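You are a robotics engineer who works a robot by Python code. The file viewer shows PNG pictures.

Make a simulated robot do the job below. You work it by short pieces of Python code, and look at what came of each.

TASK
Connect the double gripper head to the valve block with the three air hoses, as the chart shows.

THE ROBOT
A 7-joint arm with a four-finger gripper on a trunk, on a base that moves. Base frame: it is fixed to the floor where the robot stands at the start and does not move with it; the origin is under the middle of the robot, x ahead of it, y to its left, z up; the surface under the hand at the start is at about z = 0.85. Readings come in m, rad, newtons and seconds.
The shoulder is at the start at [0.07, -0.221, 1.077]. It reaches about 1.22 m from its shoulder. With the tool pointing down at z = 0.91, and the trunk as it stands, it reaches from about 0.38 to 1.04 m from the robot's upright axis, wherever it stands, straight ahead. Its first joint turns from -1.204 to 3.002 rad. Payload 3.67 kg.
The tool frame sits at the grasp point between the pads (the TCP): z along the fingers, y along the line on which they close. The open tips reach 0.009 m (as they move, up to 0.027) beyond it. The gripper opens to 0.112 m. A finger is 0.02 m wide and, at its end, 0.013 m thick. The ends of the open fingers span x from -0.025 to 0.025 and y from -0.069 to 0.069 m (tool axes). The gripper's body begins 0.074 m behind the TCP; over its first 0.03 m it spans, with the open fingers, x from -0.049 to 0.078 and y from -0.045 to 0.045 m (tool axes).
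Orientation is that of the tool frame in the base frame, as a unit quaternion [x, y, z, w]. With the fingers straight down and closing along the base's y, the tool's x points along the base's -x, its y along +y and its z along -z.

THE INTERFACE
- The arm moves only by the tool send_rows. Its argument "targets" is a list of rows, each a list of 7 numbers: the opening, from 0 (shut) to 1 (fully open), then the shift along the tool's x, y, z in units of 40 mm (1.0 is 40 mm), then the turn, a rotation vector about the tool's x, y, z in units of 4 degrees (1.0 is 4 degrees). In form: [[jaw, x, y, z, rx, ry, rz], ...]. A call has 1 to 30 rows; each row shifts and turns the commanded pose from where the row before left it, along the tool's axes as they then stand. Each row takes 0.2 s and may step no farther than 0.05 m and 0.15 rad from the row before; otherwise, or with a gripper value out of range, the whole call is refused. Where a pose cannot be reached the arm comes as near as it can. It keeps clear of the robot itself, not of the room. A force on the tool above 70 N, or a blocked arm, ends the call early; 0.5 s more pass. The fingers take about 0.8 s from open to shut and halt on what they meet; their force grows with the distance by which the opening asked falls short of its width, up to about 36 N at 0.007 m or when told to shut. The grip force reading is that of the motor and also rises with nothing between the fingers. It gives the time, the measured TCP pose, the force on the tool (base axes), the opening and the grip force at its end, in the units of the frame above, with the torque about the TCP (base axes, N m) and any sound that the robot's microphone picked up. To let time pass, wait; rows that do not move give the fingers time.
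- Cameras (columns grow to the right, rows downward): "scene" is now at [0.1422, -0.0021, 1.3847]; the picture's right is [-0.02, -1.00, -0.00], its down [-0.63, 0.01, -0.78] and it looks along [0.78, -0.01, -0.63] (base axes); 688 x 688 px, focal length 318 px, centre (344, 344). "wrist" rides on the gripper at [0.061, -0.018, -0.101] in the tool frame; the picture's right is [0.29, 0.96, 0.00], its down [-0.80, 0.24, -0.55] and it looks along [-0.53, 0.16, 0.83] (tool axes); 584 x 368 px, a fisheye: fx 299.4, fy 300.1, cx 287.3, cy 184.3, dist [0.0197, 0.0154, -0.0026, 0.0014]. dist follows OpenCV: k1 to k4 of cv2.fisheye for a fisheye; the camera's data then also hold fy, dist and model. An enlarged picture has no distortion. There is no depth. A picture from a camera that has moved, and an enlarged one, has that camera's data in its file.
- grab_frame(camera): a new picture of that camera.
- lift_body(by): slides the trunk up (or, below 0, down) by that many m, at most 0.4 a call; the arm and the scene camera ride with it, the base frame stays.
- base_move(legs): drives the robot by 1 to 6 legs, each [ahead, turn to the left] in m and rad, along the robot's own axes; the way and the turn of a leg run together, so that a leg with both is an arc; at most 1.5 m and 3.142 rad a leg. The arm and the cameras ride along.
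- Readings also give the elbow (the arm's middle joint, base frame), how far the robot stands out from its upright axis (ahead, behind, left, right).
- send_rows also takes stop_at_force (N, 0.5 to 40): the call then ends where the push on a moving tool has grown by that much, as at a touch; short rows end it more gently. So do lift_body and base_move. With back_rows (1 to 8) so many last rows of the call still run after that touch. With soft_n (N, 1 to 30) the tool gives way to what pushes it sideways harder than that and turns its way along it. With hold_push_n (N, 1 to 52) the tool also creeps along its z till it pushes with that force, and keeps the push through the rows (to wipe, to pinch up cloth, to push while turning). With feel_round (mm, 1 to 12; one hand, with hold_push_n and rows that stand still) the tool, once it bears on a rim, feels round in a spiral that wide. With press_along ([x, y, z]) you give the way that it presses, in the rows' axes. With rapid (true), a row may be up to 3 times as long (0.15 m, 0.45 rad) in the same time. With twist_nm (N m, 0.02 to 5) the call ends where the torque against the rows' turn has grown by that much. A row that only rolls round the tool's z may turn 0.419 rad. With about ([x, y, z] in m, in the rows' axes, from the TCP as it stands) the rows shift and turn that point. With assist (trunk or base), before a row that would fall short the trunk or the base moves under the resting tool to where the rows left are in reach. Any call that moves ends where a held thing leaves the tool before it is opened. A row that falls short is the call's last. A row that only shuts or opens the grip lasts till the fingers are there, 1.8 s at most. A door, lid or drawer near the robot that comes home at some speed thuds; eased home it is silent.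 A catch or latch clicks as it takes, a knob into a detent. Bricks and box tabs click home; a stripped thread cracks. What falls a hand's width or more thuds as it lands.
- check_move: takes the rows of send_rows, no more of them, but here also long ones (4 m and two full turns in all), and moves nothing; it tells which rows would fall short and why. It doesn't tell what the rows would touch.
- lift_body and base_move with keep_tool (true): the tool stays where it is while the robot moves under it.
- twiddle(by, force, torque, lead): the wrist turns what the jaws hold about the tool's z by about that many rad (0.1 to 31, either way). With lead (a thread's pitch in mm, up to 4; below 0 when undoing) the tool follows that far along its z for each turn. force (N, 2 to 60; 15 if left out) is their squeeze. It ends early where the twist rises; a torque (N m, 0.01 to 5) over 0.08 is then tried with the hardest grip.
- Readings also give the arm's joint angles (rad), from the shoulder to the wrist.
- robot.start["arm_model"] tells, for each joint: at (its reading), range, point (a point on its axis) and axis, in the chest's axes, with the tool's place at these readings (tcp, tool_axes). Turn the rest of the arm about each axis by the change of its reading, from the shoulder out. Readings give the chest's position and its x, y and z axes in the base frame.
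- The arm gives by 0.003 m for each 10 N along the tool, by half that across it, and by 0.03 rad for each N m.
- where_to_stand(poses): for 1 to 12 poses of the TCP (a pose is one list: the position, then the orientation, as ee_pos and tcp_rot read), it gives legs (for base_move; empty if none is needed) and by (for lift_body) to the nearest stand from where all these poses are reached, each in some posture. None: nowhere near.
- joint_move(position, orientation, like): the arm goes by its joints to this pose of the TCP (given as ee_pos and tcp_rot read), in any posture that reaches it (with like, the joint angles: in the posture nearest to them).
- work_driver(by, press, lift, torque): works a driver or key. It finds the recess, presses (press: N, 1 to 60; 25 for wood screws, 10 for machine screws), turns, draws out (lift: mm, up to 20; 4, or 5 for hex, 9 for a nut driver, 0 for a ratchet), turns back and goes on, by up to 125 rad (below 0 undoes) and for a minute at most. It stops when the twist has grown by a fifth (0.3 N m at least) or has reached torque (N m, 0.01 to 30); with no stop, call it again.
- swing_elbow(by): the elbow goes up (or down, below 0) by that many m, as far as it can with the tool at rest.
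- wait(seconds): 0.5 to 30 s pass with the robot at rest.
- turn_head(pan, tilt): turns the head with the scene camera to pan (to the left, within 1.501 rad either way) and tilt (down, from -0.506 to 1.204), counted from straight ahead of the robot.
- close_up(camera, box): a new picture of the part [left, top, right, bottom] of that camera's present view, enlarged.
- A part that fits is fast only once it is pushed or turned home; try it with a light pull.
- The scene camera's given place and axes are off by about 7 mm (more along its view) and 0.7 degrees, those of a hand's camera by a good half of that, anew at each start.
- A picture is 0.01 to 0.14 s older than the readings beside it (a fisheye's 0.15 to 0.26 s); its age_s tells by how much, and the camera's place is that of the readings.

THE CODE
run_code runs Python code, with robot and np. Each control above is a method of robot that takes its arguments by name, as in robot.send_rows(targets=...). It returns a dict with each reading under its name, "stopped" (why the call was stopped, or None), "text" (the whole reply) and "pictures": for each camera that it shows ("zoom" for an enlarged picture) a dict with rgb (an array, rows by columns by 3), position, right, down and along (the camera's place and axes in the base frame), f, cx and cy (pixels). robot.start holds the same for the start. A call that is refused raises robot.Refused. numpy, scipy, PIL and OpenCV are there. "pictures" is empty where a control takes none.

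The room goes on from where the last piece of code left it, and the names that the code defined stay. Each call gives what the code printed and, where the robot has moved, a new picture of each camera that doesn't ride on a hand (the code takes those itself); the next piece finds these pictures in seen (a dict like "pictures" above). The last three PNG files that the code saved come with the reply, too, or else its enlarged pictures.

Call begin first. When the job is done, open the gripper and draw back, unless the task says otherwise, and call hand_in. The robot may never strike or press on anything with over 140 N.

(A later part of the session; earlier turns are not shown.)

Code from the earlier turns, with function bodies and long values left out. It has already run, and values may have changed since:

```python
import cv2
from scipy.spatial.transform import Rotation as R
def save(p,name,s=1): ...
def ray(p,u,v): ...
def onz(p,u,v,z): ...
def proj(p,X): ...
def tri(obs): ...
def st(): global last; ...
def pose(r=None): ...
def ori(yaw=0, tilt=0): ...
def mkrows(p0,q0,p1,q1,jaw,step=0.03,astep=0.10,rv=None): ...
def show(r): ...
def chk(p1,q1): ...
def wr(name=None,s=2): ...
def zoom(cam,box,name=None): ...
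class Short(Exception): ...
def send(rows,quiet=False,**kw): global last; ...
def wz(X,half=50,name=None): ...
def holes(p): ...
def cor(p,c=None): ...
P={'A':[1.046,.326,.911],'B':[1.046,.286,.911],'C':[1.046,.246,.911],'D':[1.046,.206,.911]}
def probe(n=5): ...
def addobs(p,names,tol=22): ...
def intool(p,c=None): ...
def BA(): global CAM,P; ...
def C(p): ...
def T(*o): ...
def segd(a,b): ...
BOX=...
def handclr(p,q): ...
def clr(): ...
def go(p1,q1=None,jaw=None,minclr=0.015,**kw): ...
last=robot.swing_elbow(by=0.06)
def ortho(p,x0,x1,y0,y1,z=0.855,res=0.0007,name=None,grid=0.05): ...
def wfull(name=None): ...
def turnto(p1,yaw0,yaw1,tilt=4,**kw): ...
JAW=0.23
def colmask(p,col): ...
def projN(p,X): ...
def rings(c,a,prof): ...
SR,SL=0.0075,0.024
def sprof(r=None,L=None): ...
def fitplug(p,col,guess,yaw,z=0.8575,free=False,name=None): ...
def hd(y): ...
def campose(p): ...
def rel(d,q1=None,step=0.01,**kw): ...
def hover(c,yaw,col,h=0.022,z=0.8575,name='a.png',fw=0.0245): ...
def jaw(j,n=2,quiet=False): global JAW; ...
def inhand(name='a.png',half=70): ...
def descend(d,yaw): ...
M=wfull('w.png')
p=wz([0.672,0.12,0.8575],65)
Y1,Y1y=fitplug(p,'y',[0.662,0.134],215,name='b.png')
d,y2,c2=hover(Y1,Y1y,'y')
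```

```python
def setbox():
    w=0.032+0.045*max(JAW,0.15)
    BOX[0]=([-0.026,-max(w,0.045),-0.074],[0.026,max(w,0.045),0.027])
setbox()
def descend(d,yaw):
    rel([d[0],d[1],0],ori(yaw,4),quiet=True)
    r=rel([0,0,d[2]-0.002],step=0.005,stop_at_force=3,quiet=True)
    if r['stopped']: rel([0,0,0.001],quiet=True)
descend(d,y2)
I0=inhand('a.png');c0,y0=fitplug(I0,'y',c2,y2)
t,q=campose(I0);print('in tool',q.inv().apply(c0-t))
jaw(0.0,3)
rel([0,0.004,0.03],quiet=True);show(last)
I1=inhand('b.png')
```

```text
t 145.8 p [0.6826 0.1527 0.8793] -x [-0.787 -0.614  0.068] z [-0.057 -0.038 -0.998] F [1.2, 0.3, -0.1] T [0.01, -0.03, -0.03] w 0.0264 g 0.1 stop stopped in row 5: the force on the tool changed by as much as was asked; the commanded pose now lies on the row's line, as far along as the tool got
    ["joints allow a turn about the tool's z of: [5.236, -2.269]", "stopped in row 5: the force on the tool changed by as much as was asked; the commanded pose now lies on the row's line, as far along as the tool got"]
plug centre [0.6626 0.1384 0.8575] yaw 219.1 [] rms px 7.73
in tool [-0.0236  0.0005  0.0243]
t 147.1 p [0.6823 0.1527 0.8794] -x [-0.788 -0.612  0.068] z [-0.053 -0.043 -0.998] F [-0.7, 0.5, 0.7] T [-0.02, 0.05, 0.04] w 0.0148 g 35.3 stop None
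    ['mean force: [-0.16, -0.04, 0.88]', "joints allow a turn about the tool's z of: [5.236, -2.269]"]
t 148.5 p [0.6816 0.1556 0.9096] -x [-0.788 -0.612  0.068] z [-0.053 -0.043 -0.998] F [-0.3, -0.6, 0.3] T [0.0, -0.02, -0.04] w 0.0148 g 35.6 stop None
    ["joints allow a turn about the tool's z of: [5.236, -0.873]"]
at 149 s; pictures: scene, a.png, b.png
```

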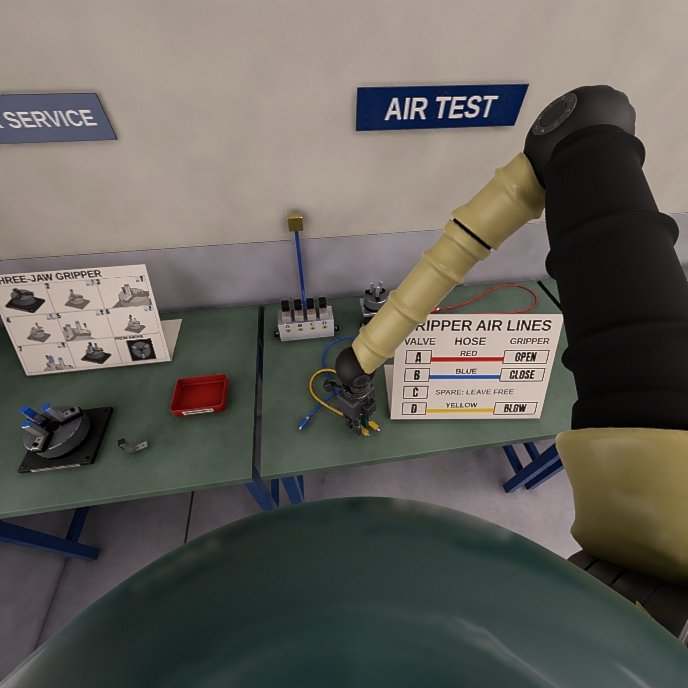

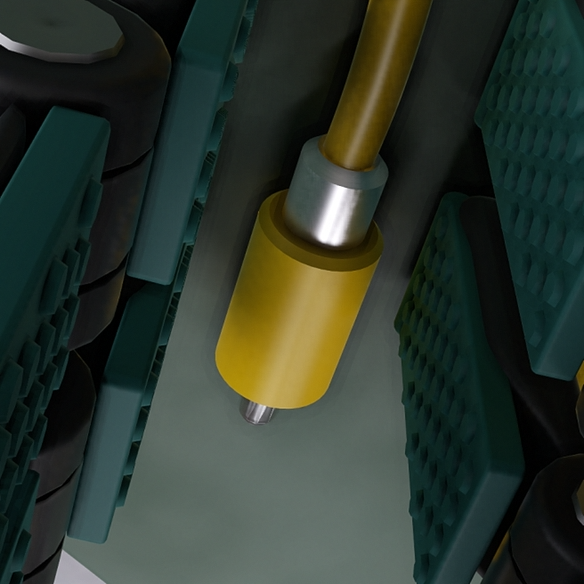

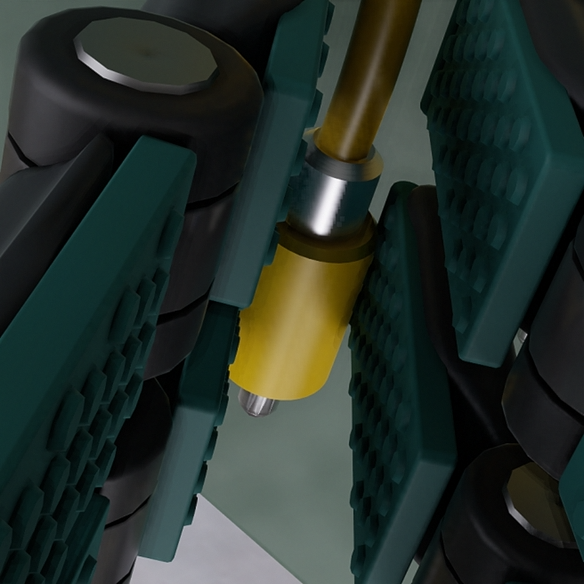

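```python
def path(pts,tilt=4,step=0.015,astep=0.07,**kw):
    p0,q0=pose();rows=[]
    for x,y,z,yaw in pts:
        p1=np.array([x,y,z]);q1=ori(yaw,tilt);rv=(q0.inv()*q1).as_rotvec()
        c=min(handclr(p0+(p1-p0)*t,q0*R.from_rotvec(rv*t)) for t in np.linspace(0.05,1,12))
        if c<0.015: raise Exception('chart clearance %.3f'%c)
        rows+=mkrows(p0,q0,p1,q1,JAW,step,astep);p0,q0=p1,q1
    r=send(rows,**kw);clr();return r
setbox()
path([(0.68,0.25,0.99,170),(0.76,0.34,1.02,115),(0.90,0.34,1.02,55)])
zoom('scene',[255,290,425,460],'a.png');
path([(0.965,0.24,1.0,10),(0.97,0.12,0.98,0)])
zoom('scene',[255,290,425,460],'b.png');
```

```text
t 158.2 p [0.8998 0.3434 1.0198] -x [0.566 0.822 0.068] z [ 0.038  0.056 -0.998] F [0.3, 0.6, -0.3] T [0.0, -0.03, -0.01] w 0.0151 g 35.7 stop None
    ["joints allow a turn about the tool's z of: [3.142, -3.316]"]
clear: hand 0.186 forearm 0.254 J [2.009, 0.075, 0.684, 1.677, -1.061, -0.696, 0.206] E [0.7209, 0.0301, 1.5728]
t 163.0 p [0.9674 0.1193 0.9782] -x [ 0.998 -0.002  0.068] z [ 0.068 -0.    -0.998] F [-0.1, 0.1, -0.3] T [-0.02, -0.01, -0.01] w 0.0151 g 35.6 stop None
    ["joints allow a turn about the tool's z of: [3.491, -4.014]"]
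clear: hand 0.029 forearm 0.107 J [2.039, 0.216, 0.386, 1.635, -0.915, -0.562, 0.789] E [0.7093, -0.0561, 1.5802]
at 163 s; pictures: scene, a.png, b.png
```

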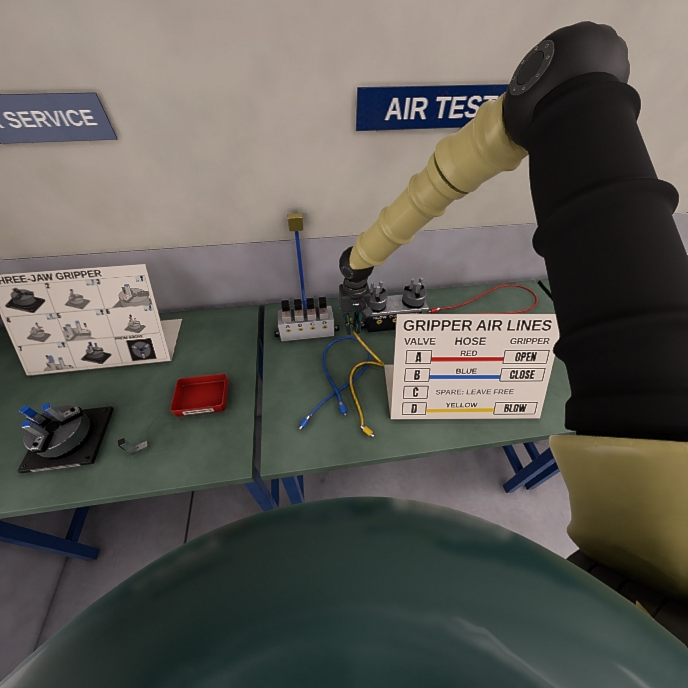

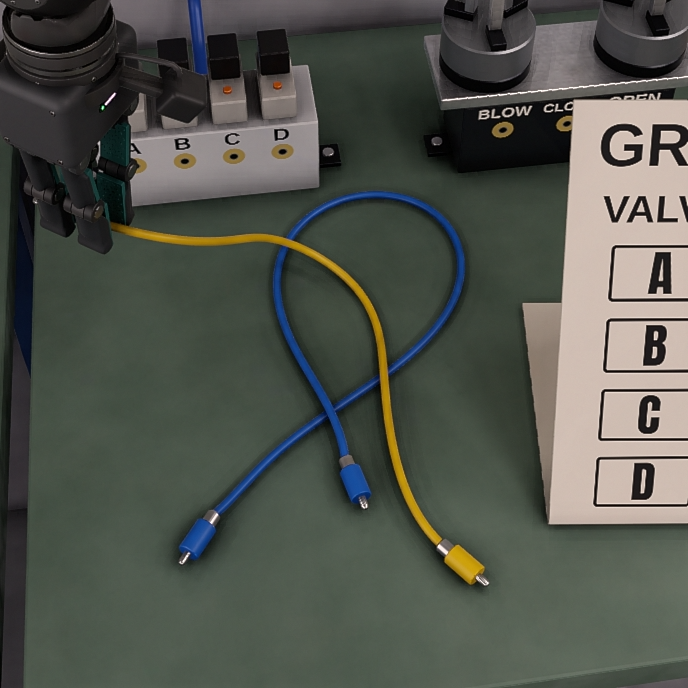

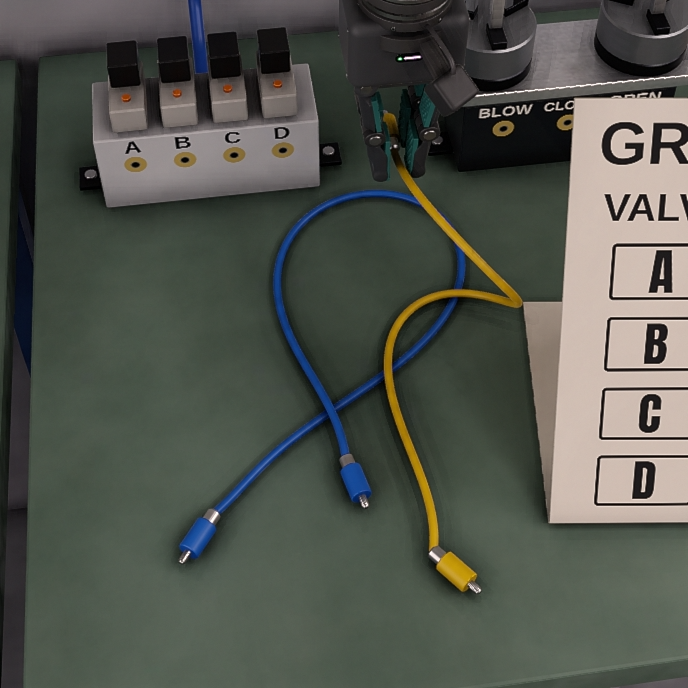

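```python
TIP=np.array([-0.045,0,0.025]);YAW=-0.6;AX=hd(YAW)
def pre(port,gap):
    q=ori(YAW,4);return P[port]-AX*gap-q.apply(TIP)
t=pre('BLOW',0.007);print(t)
path([(0.98,0.08,0.945,YAW),(t[0],t[1],t[2],YAW)],step=0.01)
st()
def look(port,name='a.png',half=34):
    w=wr();u,v=proj(intool(w),TIP+[-0.002,0,0]);
    p=zoom('wrist',[u-half,v-half,u+half,v+half]);p['ee']=pose()
    im=p['rgb'].copy()
    a=proj(intool(p),TIP);b=proj(C(p),P[port]);e=proj(intool(p),TIP+ori(0,4).inv().apply([0.007,0,0]))
    for x,c in((a,(255,0,255)),(b,(0,255,0)),(e,(0,255,255))): cv2.drawMarker(im,(int(x[0]),int(x[1])),c,cv2.MARKER_CROSS,8,1)
    save(im,name);print('tip',a,'port',b,'tip+7',e);return p
L=look('BLOW');wr('w.png');
```

```text
[0.9802 0.0131 0.9205]
Traceback (most recent call last):
  File "code32", line 6, in <module>
    path([(0.98,0.08,0.945,YAW),(t[0],t[1],t[2],YAW)],step=0.01)
    ~~~~^^^^^^^^^^^^^^^^^^^^^^^^^^^^^^^^^^^^^^^^^^^^^^^^^^^^^^^^
  File "code31", line 7, in path
    if c<0.015: raise Exception('chart clearance %.3f'%c)
                ^^^^^^^^^^^^^^^^^^^^^^^^^^^^^^^^^^^^^^^^^
Exception: chart clearance 0.008
at 163 s; pictures: none, as the robot has not moved
```

```python
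S=robot.grab_frame(camera='scene')['pictures']['scene']
t=np.array([0.8998,0.3434,1.0198]);q=ori(55.4,4)
k=170/688
for n,(u,v),yt in [('cam rear',(207,97),-0.025),('cam top',(185,64),-0.02),('cam bottom',(192,123),-0.02),('arm root',(128,60),-0.005),('finger rear tip',(110,250),0.02),('finger rear tip0',(80,243),0.02)]:
    d=q.inv().apply(ray(S,255+u*k,290+v*k));o=q.inv().apply(S['position']-t);print(n,o+d*(yt-o[1])/d[1])
p=zoom('scene',[325,265,405,345],'a.png')
```

```text
cam rear [ 0.0782 -0.025  -0.1258]
cam top [ 0.0673 -0.02   -0.1519]
cam bottom [ 0.0698 -0.02   -0.1036]
arm root [ 0.0382 -0.005  -0.1539]
finger rear tip [0.026  0.02   0.0041]
finger rear tip0 [0.0016 0.02   0.0114]
at 163 s; pictures: a.png
```

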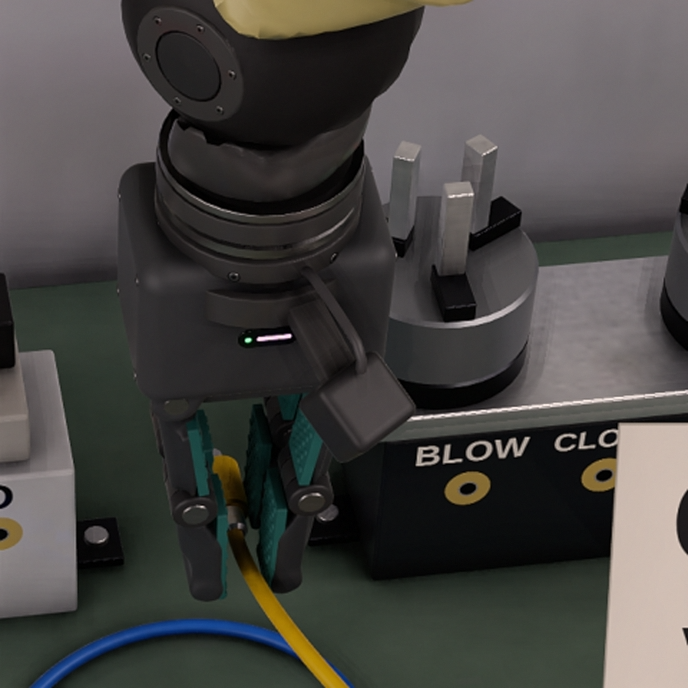

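```python
BOX[2]=([-0.055,-0.055,-0.15],[0.088,0.055,-0.104]);BOX[3]=([-0.055,-0.055,-0.28],[0.06,0.055,-0.15])
t=pre('BLOW',0.007)
path([(0.98,0.08,0.945,YAW),(t[0],t[1],t[2],YAW)],step=0.01)
st()
def look(port,name='a.png',half=34):
    w=wr();u,v=proj(intool(w),TIP+[-0.002,0,0]);
    p=zoom('wrist',[u-half,v-half,u+half,v+half]);p['ee']=pose()
    im=p['rgb'].copy()
    a=proj(intool(p),TIP);b=proj(C(p),P[port]);e=proj(intool(p),TIP+ori(0,4).inv().apply([0.007,0,0]))
    for x,c in((a,(255,0,255)),(b,(0,255,0)),(e,(0,255,255))): cv2.drawMarker(im,(int(x[0]),int(x[1])),c,cv2.MARKER_CROSS,8,1)
    save(im,name);print('tip',a,'port',b,'tip+7',e);return p
L=look('BLOW');wr('w.png');
```

```text
t 166.8 p [0.9825 0.0115 0.9216] -x [ 0.997 -0.01   0.07 ] z [ 0.07   0.002 -0.998] F [0.0, -0.7, -0.1] T [0.03, 0.02, -0.02] w 0.0151 g 36.2 stop None
    ["joints allow a turn about the tool's z of: [3.84, -3.84]"]
clear: hand 0.056 forearm 0.065 J [1.95, 0.349, 0.342, 1.555, -0.948, -0.539, 0.653] E [0.7107, -0.1247, 1.5257]
tip [305.2654 261.892 ] port [296.3022 300.9783] tip+7 [283.4052 325.8516]
at 167 s; pictures: scene, a.png, w.png
```

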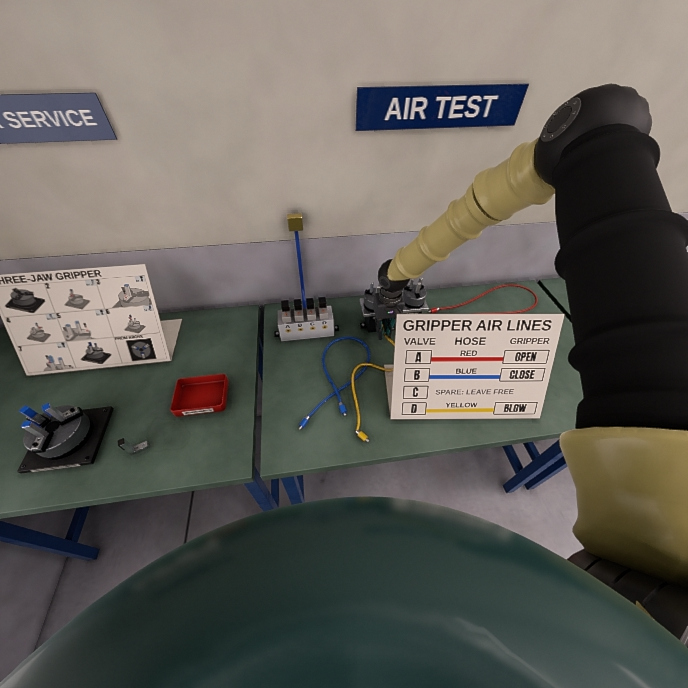

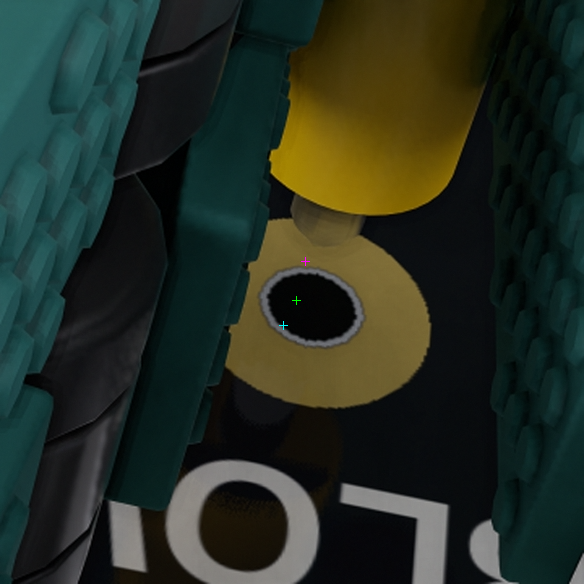

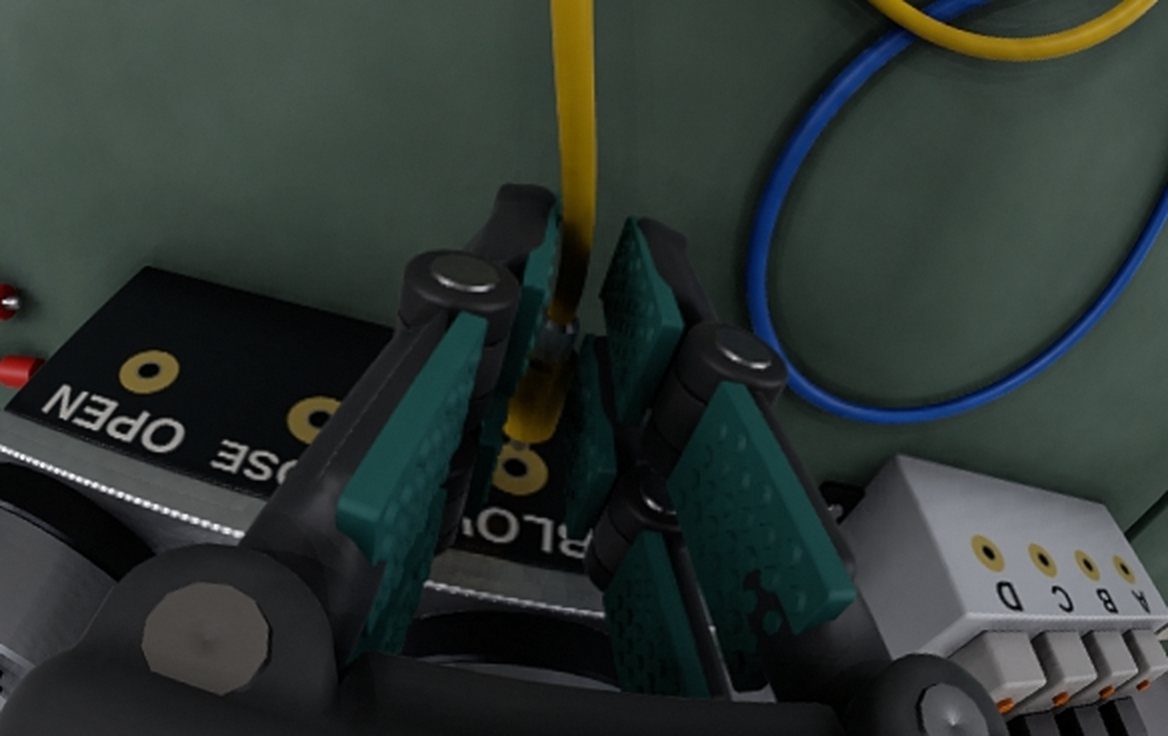

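```python
I3=inhand('a.png')
def toolz(p,u,v,z):
    return onz(intool(p),u,v,z)
print('I1 end',toolz(I1,257,417,0.025),'L end',toolz(L,320,245,0.025))
def drawplug(p,c,a,name,cam=None):
    cam=cam or intool(p);im=p['rgb'].copy()
    for prof in (sprof(),[(SL/2,.0025),(SL/2+.007,.0025),(SL/2+.0085,.002),(SL/2+.0095,.0008)],[(-SL/2,.0052),(-SL/2-.009,.0052),(-SL/2-.0105,.004)]):
        cv2.polylines(im,[cv2.convexHull(projN(cam,rings(c,a,prof)).astype(np.int32))],True,(0,255,0),1)
    save(im,name)
AT=ori(0,4).inv().apply([1,0,0])
drawplug(I3,np.array([-0.0236,0,0.0235]),AT,'b.png')
drawplug(I1,np.array([-0.0236,0,0.0235]),AT,'c.png')
```

```text
I1 end [-0.0432  0.0007  0.025 ] L end [-0.0431  0.0006  0.025 ]
at 167 s; pictures: a.png, b.png, c.png
```

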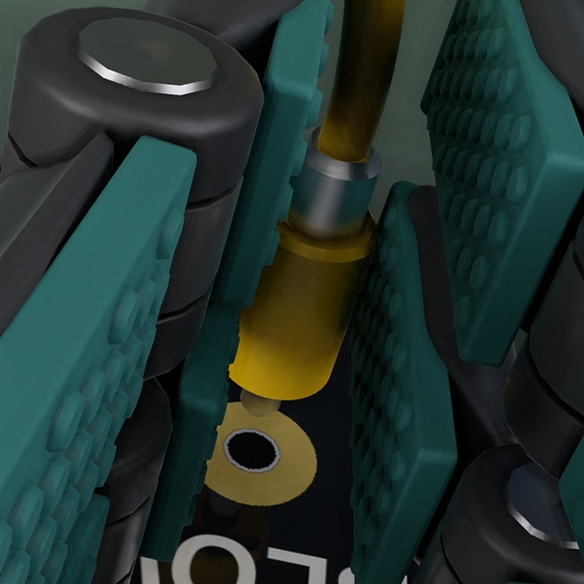

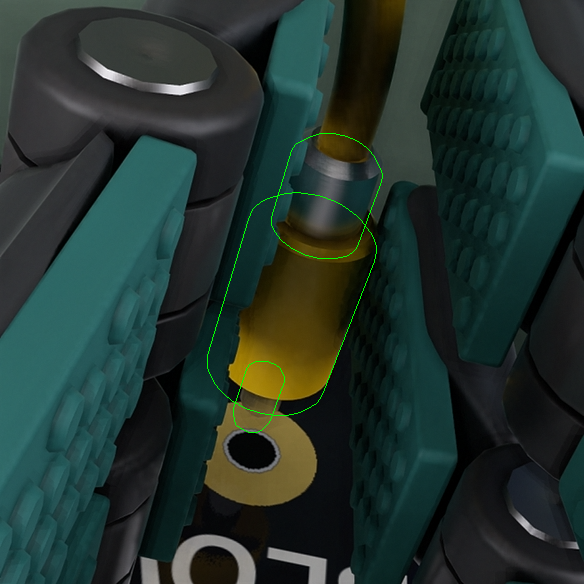

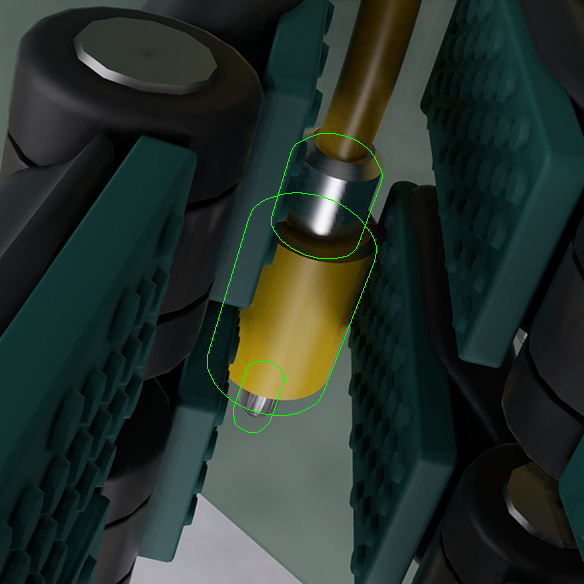

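```python
UP=ori(0,4).inv().apply([0,0,1]);LAT=np.array([0,1.,0])
def nudge(f=0,l=0,u=0,n=1,quiet=False,**kw):
    d=(AT*f+LAT*l+UP*u)/1000/0.04/n
    return send([[JAW,float(d[0]),float(d[1]),float(d[2]),0,0,0]]*n,quiet,**kw)
def look(name='a.png',half=34):
    w=wr();u,v=proj(intool(w),[-0.043,0,0.025]);
    p=zoom('wrist',[u-half,v-half,u+half,v+half],name);p['ee']=pose();return p
nudge(3,1.2,0,n=2);L1=look('a.png')
nudge(6,0,0,n=8,stop_at_force=4);show(st());L2=look('b.png')
```

```text
t 168.0 p [0.9843 0.0134 0.9215] -x [ 0.998 -0.01   0.068] z [ 0.068  0.002 -0.998] F [0.4, 0.0, 0.1] T [0.0, 0.0, 0.0] w 0.0151 g 35.6 stop None
    ["joints allow a turn about the tool's z of: [3.84, -3.84]"]
t 170.3 p [0.9884 0.014  0.9219] -x [ 0.998 -0.01   0.068] z [ 0.068  0.002 -0.998] F [-0.3, -0.3, -0.4] T [0.0, 0.05, 0.05] w 0.0151 g 35.5 stop stopped in row 8: the force on the tool changed by as much as was asked; the commanded pose now lies on the row's line, as far along as the tool got
    ["joints allow a turn about the tool's z of: [3.84, -3.84]", "stopped in row 8: the force on the tool changed by as much as was asked; the commanded pose now lies on the row's line, as far along as the tool got"]
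t 170.9 p [0.9884 0.0138 0.9219] -x [ 0.998 -0.01   0.068] z [ 0.068  0.002 -0.998] F [-0.3, 0.2, 0.4] T [-0.05, 0.03, 0.02] w 0.0148 g 35.3 stop None
    ['mean force: [0.01, 0.27, -0.14]']
at 171 s; pictures: scene, a.png, b.png
```

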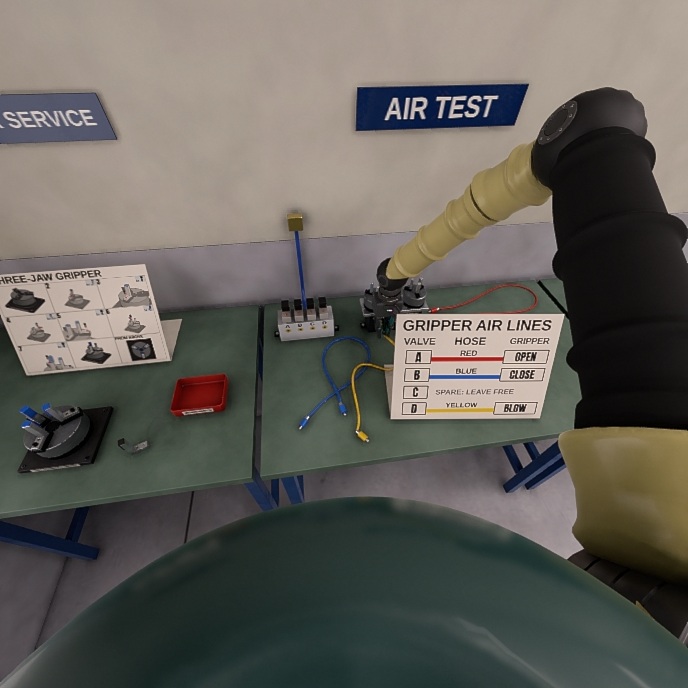

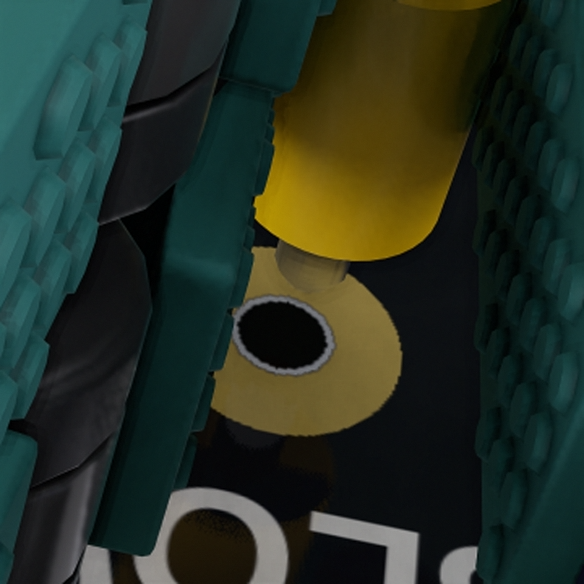

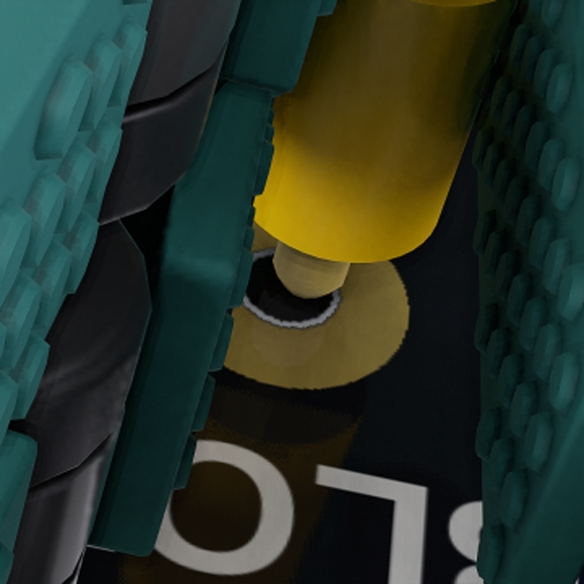

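```python
nudge(0,-0.9,0.8,n=2);L1=look('a.png')
nudge(5,0,0,n=8,stop_at_force=6);show(st());L2=look('b.png')
```

```text
t 171.5 p [0.9898 0.0138 0.9222] -x [ 0.997 -0.01   0.07 ] z [ 0.07   0.002 -0.998] F [0.3, 0.4, 0.7] T [0.0, 0.04, -0.03] w 0.0148 g 35.6 stop None
    ["joints allow a turn about the tool's z of: [3.84, -3.84]"]
t 173.4 p [0.9905 0.0126 0.9226] -x [ 0.998 -0.006  0.062] z [ 0.062  0.004 -0.998] F [-4.7, 1.4, -0.7] T [0.05, 0.17, 0.1] w 0.0148 g 35.7 stop None
    ["joints allow a turn about the tool's z of: [3.84, -3.84]"]
t 173.9 p [0.9908 0.0127 0.9227] -x [ 0.998 -0.01   0.06 ] z [ 0.06   0.002 -0.998] F [-5.9, -1.0, -1.7] T [0.02, 0.16, 0.0] w 0.0148 g 35.3 stop None
    ['mean force: [-5.12, 0.58, -0.62]']
at 174 s; pictures: scene, a.png, b.png
```

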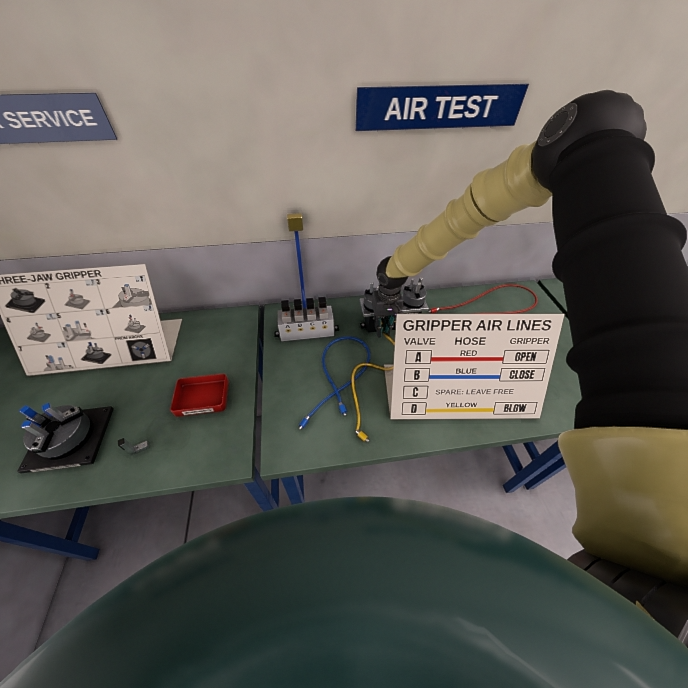

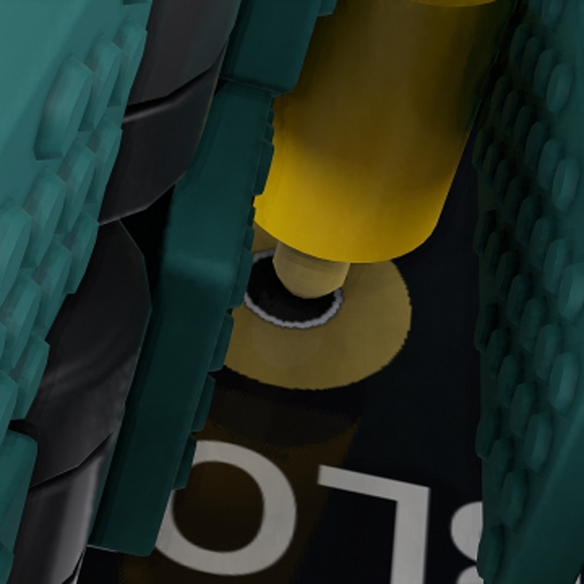

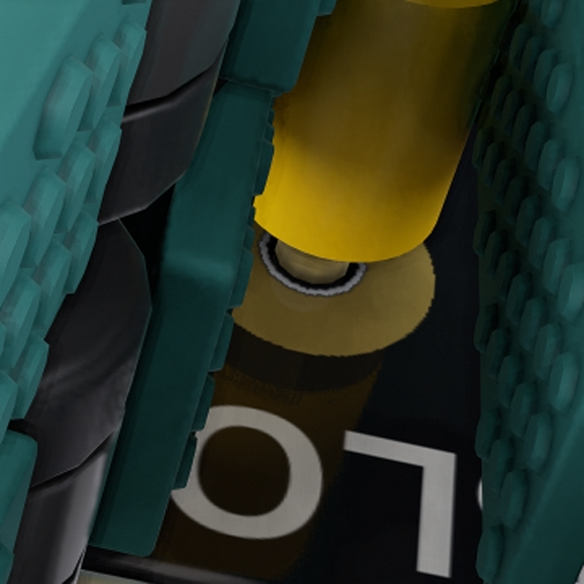

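```python
def brief(r):
    ex=[l for l in r['text'].split('\n') if any(s in l for s in('sound','click','hear','stopped','thud'))]
    print(np.array(r['ee_pos']),'F',r.get('mean force',r['contact_force']),'T',r['ft_torque'],'w',r['gripper_width'],ex)
for i in range(4):
    r=nudge(2,0,0,n=3,quiet=True);brief(r)
    if r['contact_force'][0]<-22 or 'click' in r['text']: break
show(st());L2=look('b.png',50)
```

```text
[0.9922 0.0135 0.9233] F [-8.2, 0.4, -1.5] T [0.0, 0.21, -0.01] w 0.0148 []
[0.9932 0.0122 0.9227] F [-11.6, -0.2, -0.9] T [-0.02, 0.34, -0.02] w 0.0148 []
[0.9949 0.0129 0.9227] F [-15.0, -0.5, -0.8] T [-0.02, 0.42, -0.01] w 0.0148 []
[0.9975 0.0119 0.9235] F [-12.3, 0.2, -2.7] T [0.0, 0.45, 0.01] w 0.0148 ['heard: snap']
t 177.4 p [0.9976 0.0119 0.9234] -x [ 0.998 -0.01   0.056] z [ 0.056 -0.002 -0.998] F [-11.7, 0.6, -2.9] T [-0.03, 0.4, -0.01] w 0.0148 g 36.3 stop None
    ['mean force: [-11.85, 0.4, -3.24]']
at 177 s; pictures: scene, b.png
```

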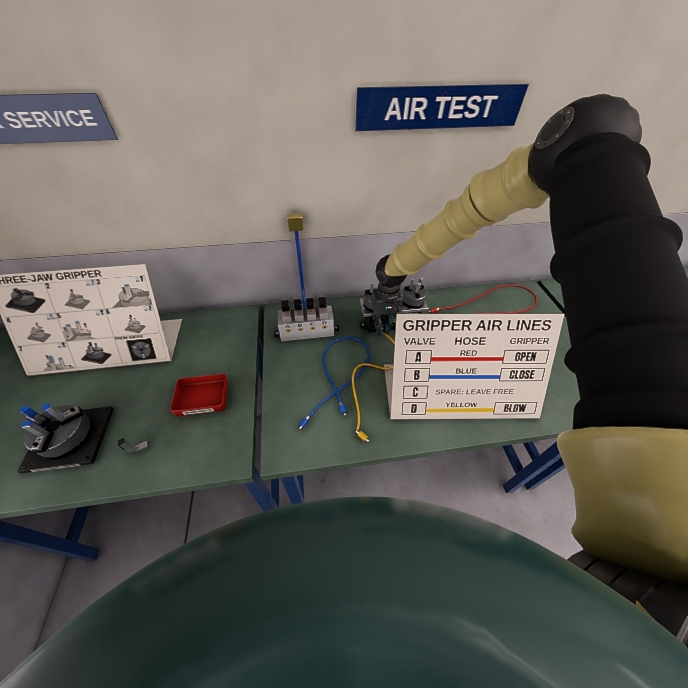

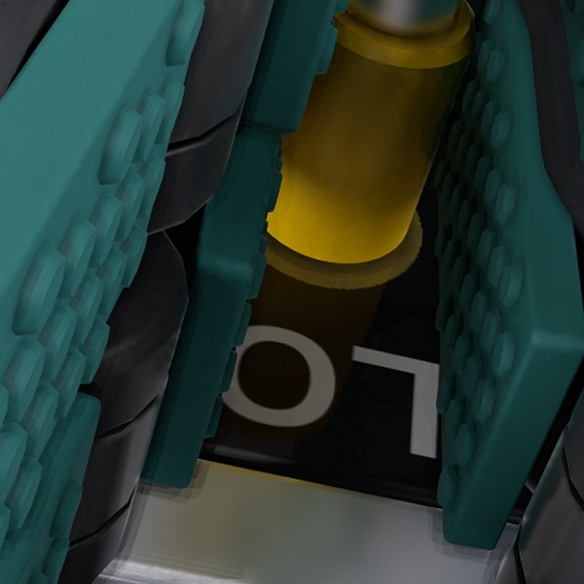

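```python
def fx(r): return r['contact_force'][0]
def pulltest(F=3.5):
    x0=None
    for i in range(9):
        r=nudge(-1.2,0,0,n=2,quiet=True);brief(r)
        if fx(r)>F: break
    r=st();brief(r);return r
r=nudge(1,0,0,n=2,quiet=True);brief(r)
pulltest();L2=look('b.png',50)
```

```text
[0.9982 0.0136 0.9235] F [-12.4, 0.4, -1.6] T [-0.01, 0.34, -0.02] w 0.0148 []
[0.9981 0.0136 0.9234] F [-8.9, 0.2, -1.1] T [-0.01, 0.28, -0.02] w 0.0148 []
[0.9981 0.0136 0.9233] F [-5.8, 2.7, -2.1] T [0.04, 0.24, 0.04] w 0.0148 []
[0.998  0.0137 0.9232] F [-3.0, -0.2, -0.1] T [-0.03, 0.16, -0.05] w 0.0148 []
[0.998  0.0136 0.9231] F [-1.7, 1.4, -2.5] T [0.0, 0.15, 0.02] w 0.0148 []
[0.9979 0.0136 0.923 ] F [1.7, 0.0, -2.8] T [0.03, 0.08, 0.01] w 0.0148 []
[0.9981 0.0124 0.9226] F [4.7, 1.0, -2.1] T [0.05, 0.04, 0.0] w 0.0148 []
[0.9981 0.0124 0.9226] F [4.63, 0.84, -1.77] T [-0.02, 0.02, 0.0] w 0.0148 []
at 182 s; pictures: scene, b.png
```

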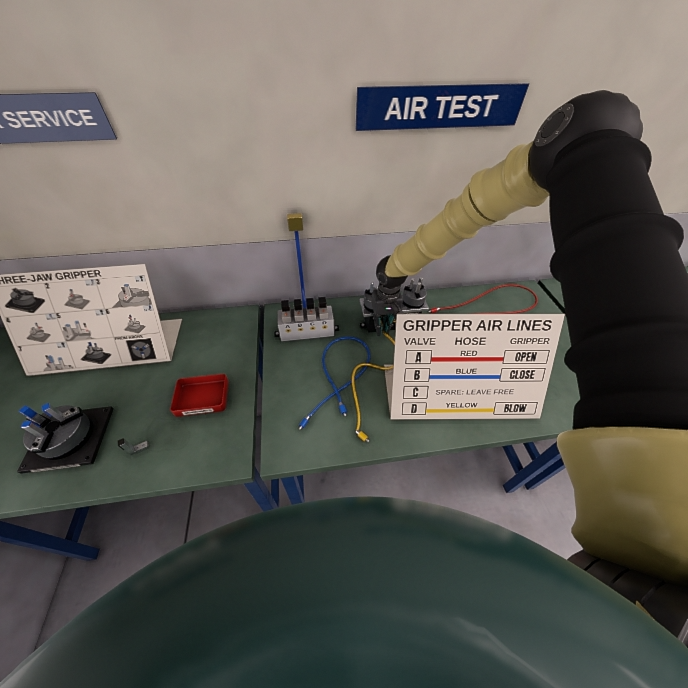

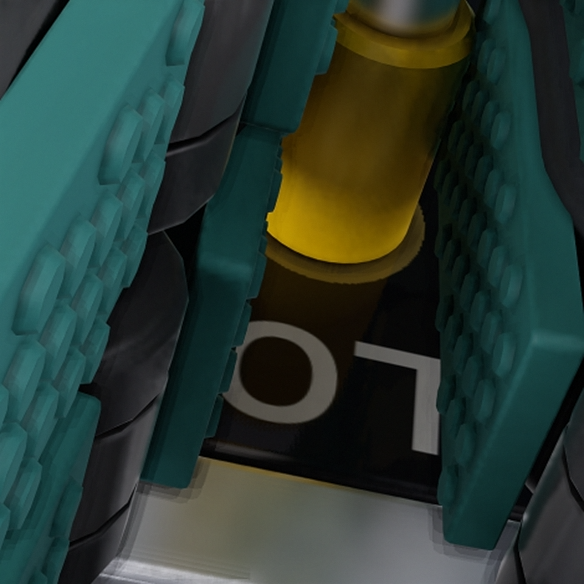

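```python
def release():
    nudge(1.5,0,0,n=2,quiet=True);jaw(0.25,3,quiet=True);setbox()
    nudge(-8,0,40,n=5,quiet=True,stop_at_force=6)
release();show(last)
path([(0.985,0.08,0.99,0),(0.95,0.20,1.03,0),(0.85,0.25,1.05,70),(0.75,0.22,1.02,140),(0.70,0.17,0.97,205)],step=0.03,astep=0.12)
jaw(0.6,quiet=True);st()
M=wfull('w.png')
zoom('scene',[255,290,425,460],'b.png');
ortho(C(M),0.58,0.85,-0.0,0.35,name='a.png',res=0.0005);
```

```text
t 186.2 p [0.9895 0.0144 0.9628] -x [ 0.997 -0.01   0.072] z [ 0.072 -0.    -0.997] F [0.0, -0.3, -0.3] T [-0.02, -0.01, 0.01] w 0.0272 g 0.1 stop None
    ["joints allow a turn about the tool's z of: [3.84, -3.84]"]
t 195.0 p [0.6999 0.1696 0.9704] -x [-0.907 -0.416  0.069] z [-0.064 -0.026 -0.998] F [0.5, 0.6, -0.1] T [-0.01, 0.01, -0.04] w 0.0272 g 0.0 stop None
    ["joints allow a turn about the tool's z of: [4.887, -0.873]"]
clear: hand 0.086 forearm 0.154 J [1.99, 0.417, 0.634, 2.185, -1.574, -0.77, -2.021] E [0.6949, -0.1465, 1.5492]
at 197 s; pictures: scene, w.png, b.png, a.png
```

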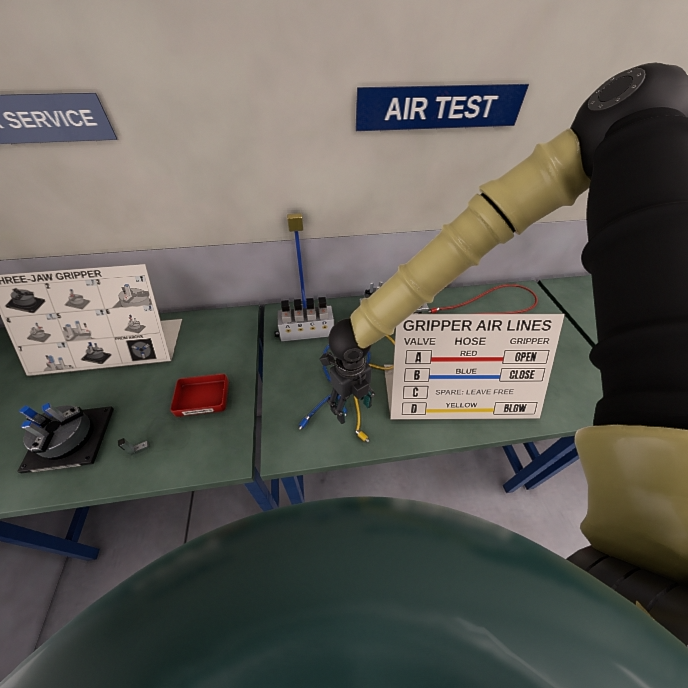

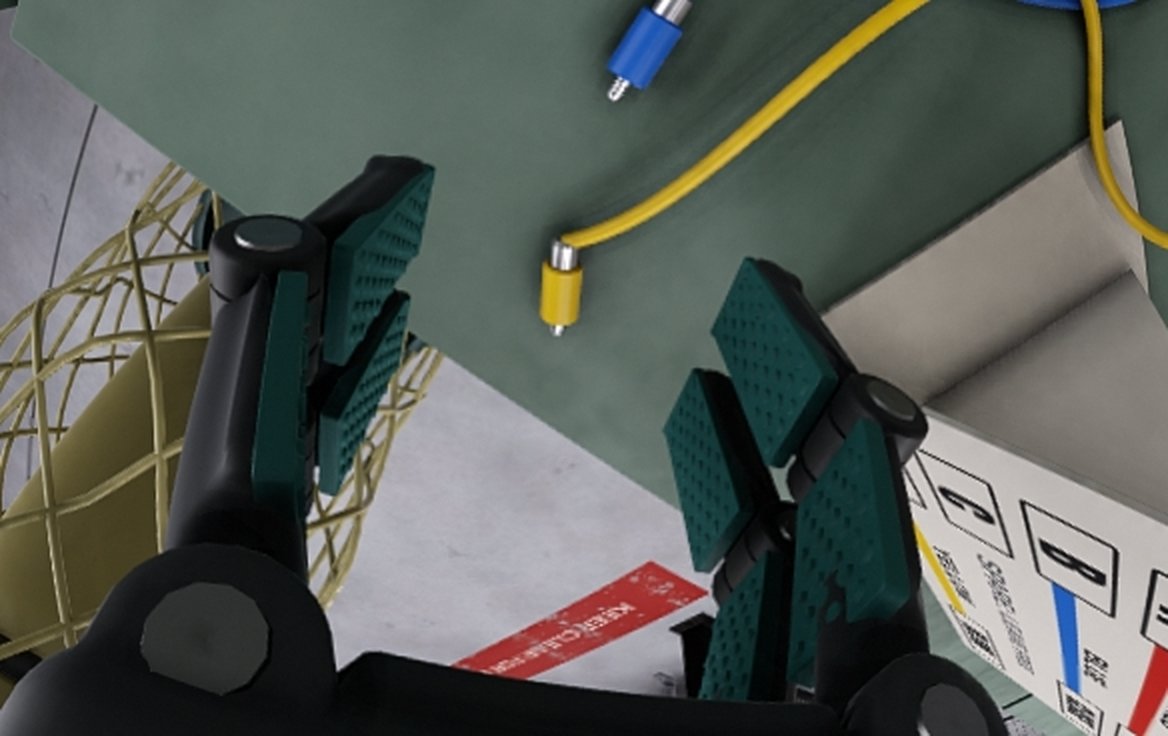

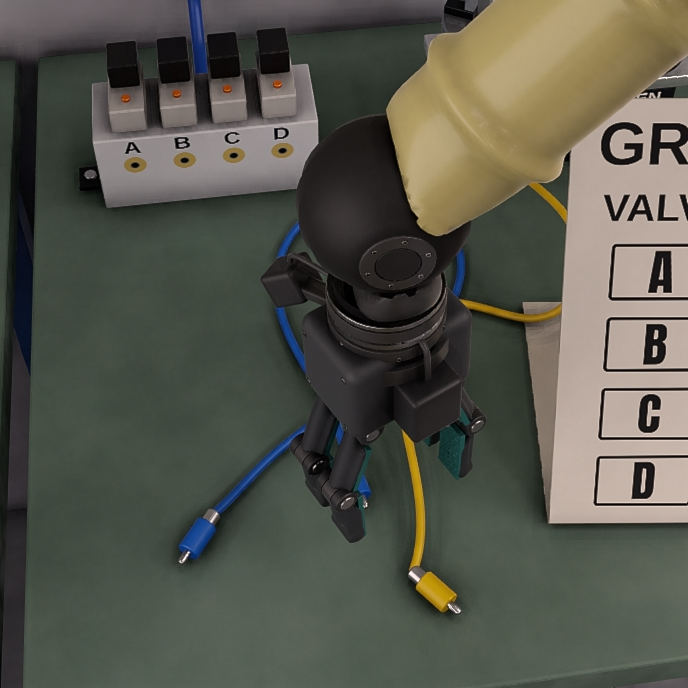

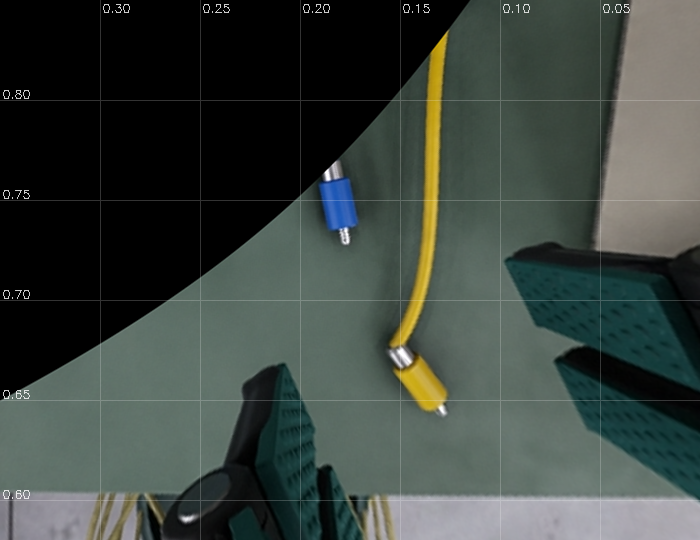

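```python
p=wz([0.658,0.14,0.8575],55);Y2,Y2y=fitplug(p,'y',[0.658,0.14],218,name='b.png')
jaw(0.23,quiet=True);setbox()
d,y2,c2=hover(Y2,Y2y,'y',fw=-0.0164);clr()
```

```text
plug centre [0.6611 0.1409 0.8575] yaw 217.2 [] rms px 1.75
plug centre [0.6603 0.1416 0.8575] yaw 217.0 [] rms px 1.20
needed shift [ 0.0001  0.003  -0.0239] yaw 216.95474886709147
clear: hand 0.052 forearm 0.143 J [1.899, 0.428, 0.527, 2.25, -1.868, -0.728, -2.026] E [0.7048, -0.1555, 1.5018]
at 199 s; pictures: scene, b.png, a.png
```

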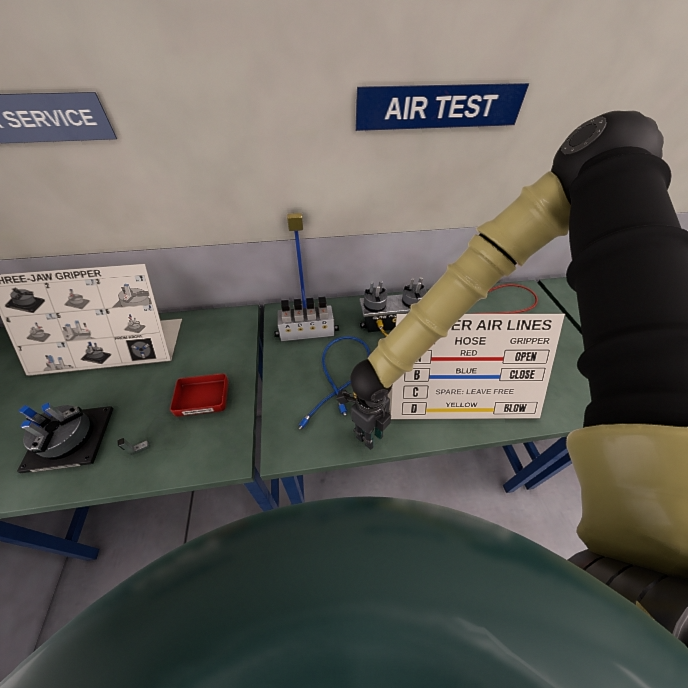

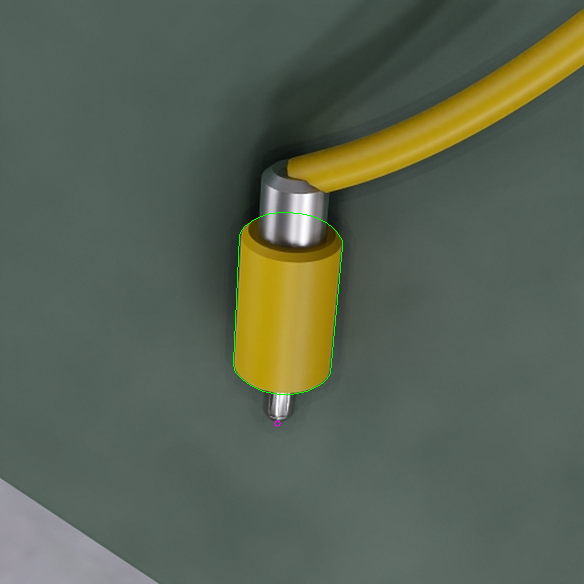

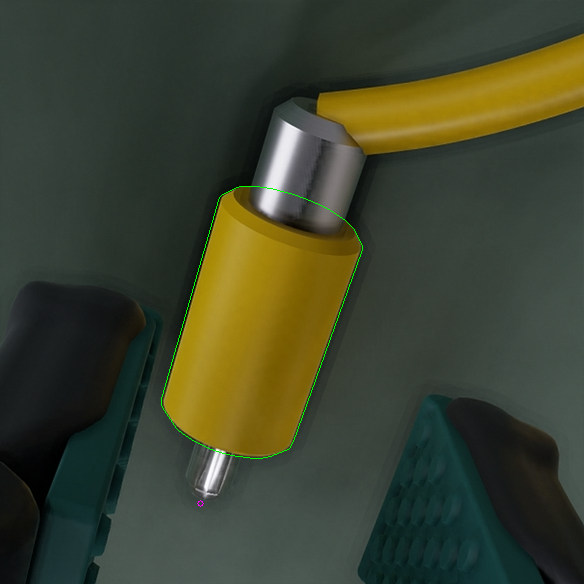

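```python
descend(d,y2);jaw(0,3,quiet=True);print(last['gripper_width'])
rel([0,0,0.012],quiet=True)
cn=np.array([0.648,0.165,0.8575]);t=cn+hd(162)*0.0164
go([t[0],t[1],0.892],ori(162,4),step=0.005,astep=0.06,quiet=True)
go([t[0],t[1],0.880],step=0.004,stop_at_force=3,quiet=True)
jaw(0.23,3,quiet=True)
rel([0,0,0.025],quiet=True)
d,y2,c2=hover(cn,162,'y');clr();wr('w.png');
```

```text
t 201.7 p [0.6486 0.1329 0.8793] -x [-0.798 -0.598  0.074] z [-0.059 -0.045 -0.997] F [0.4, 0.9, 0.6] T [0.04, -0.06, -0.03] w 0.0255 g 0.1 stop stopped in row 6: the force on the tool changed by as much as was asked; the commanded pose now lies on the row's line, as far along as the tool got
    ["joints allow a turn about the tool's z of: [5.411, -2.269]", "stopped in row 6: the force on the tool changed by as much as was asked; the commanded pose now lies on the row's line, as far along as the tool got"]
0.0147
plug centre [0.6474 0.1649 0.8575] yaw 162.6 [] rms px 4.16
needed shift [-0.0008  0.001  -0.0207] yaw 162.59229678937498
clear: hand 0.043 forearm 0.125 J [1.796, 0.532, 0.688, 2.19, -1.808, -0.812, -1.194] E [0.6935, -0.2005, 1.4491]
at 212 s; pictures: scene, a.png, w.png
```

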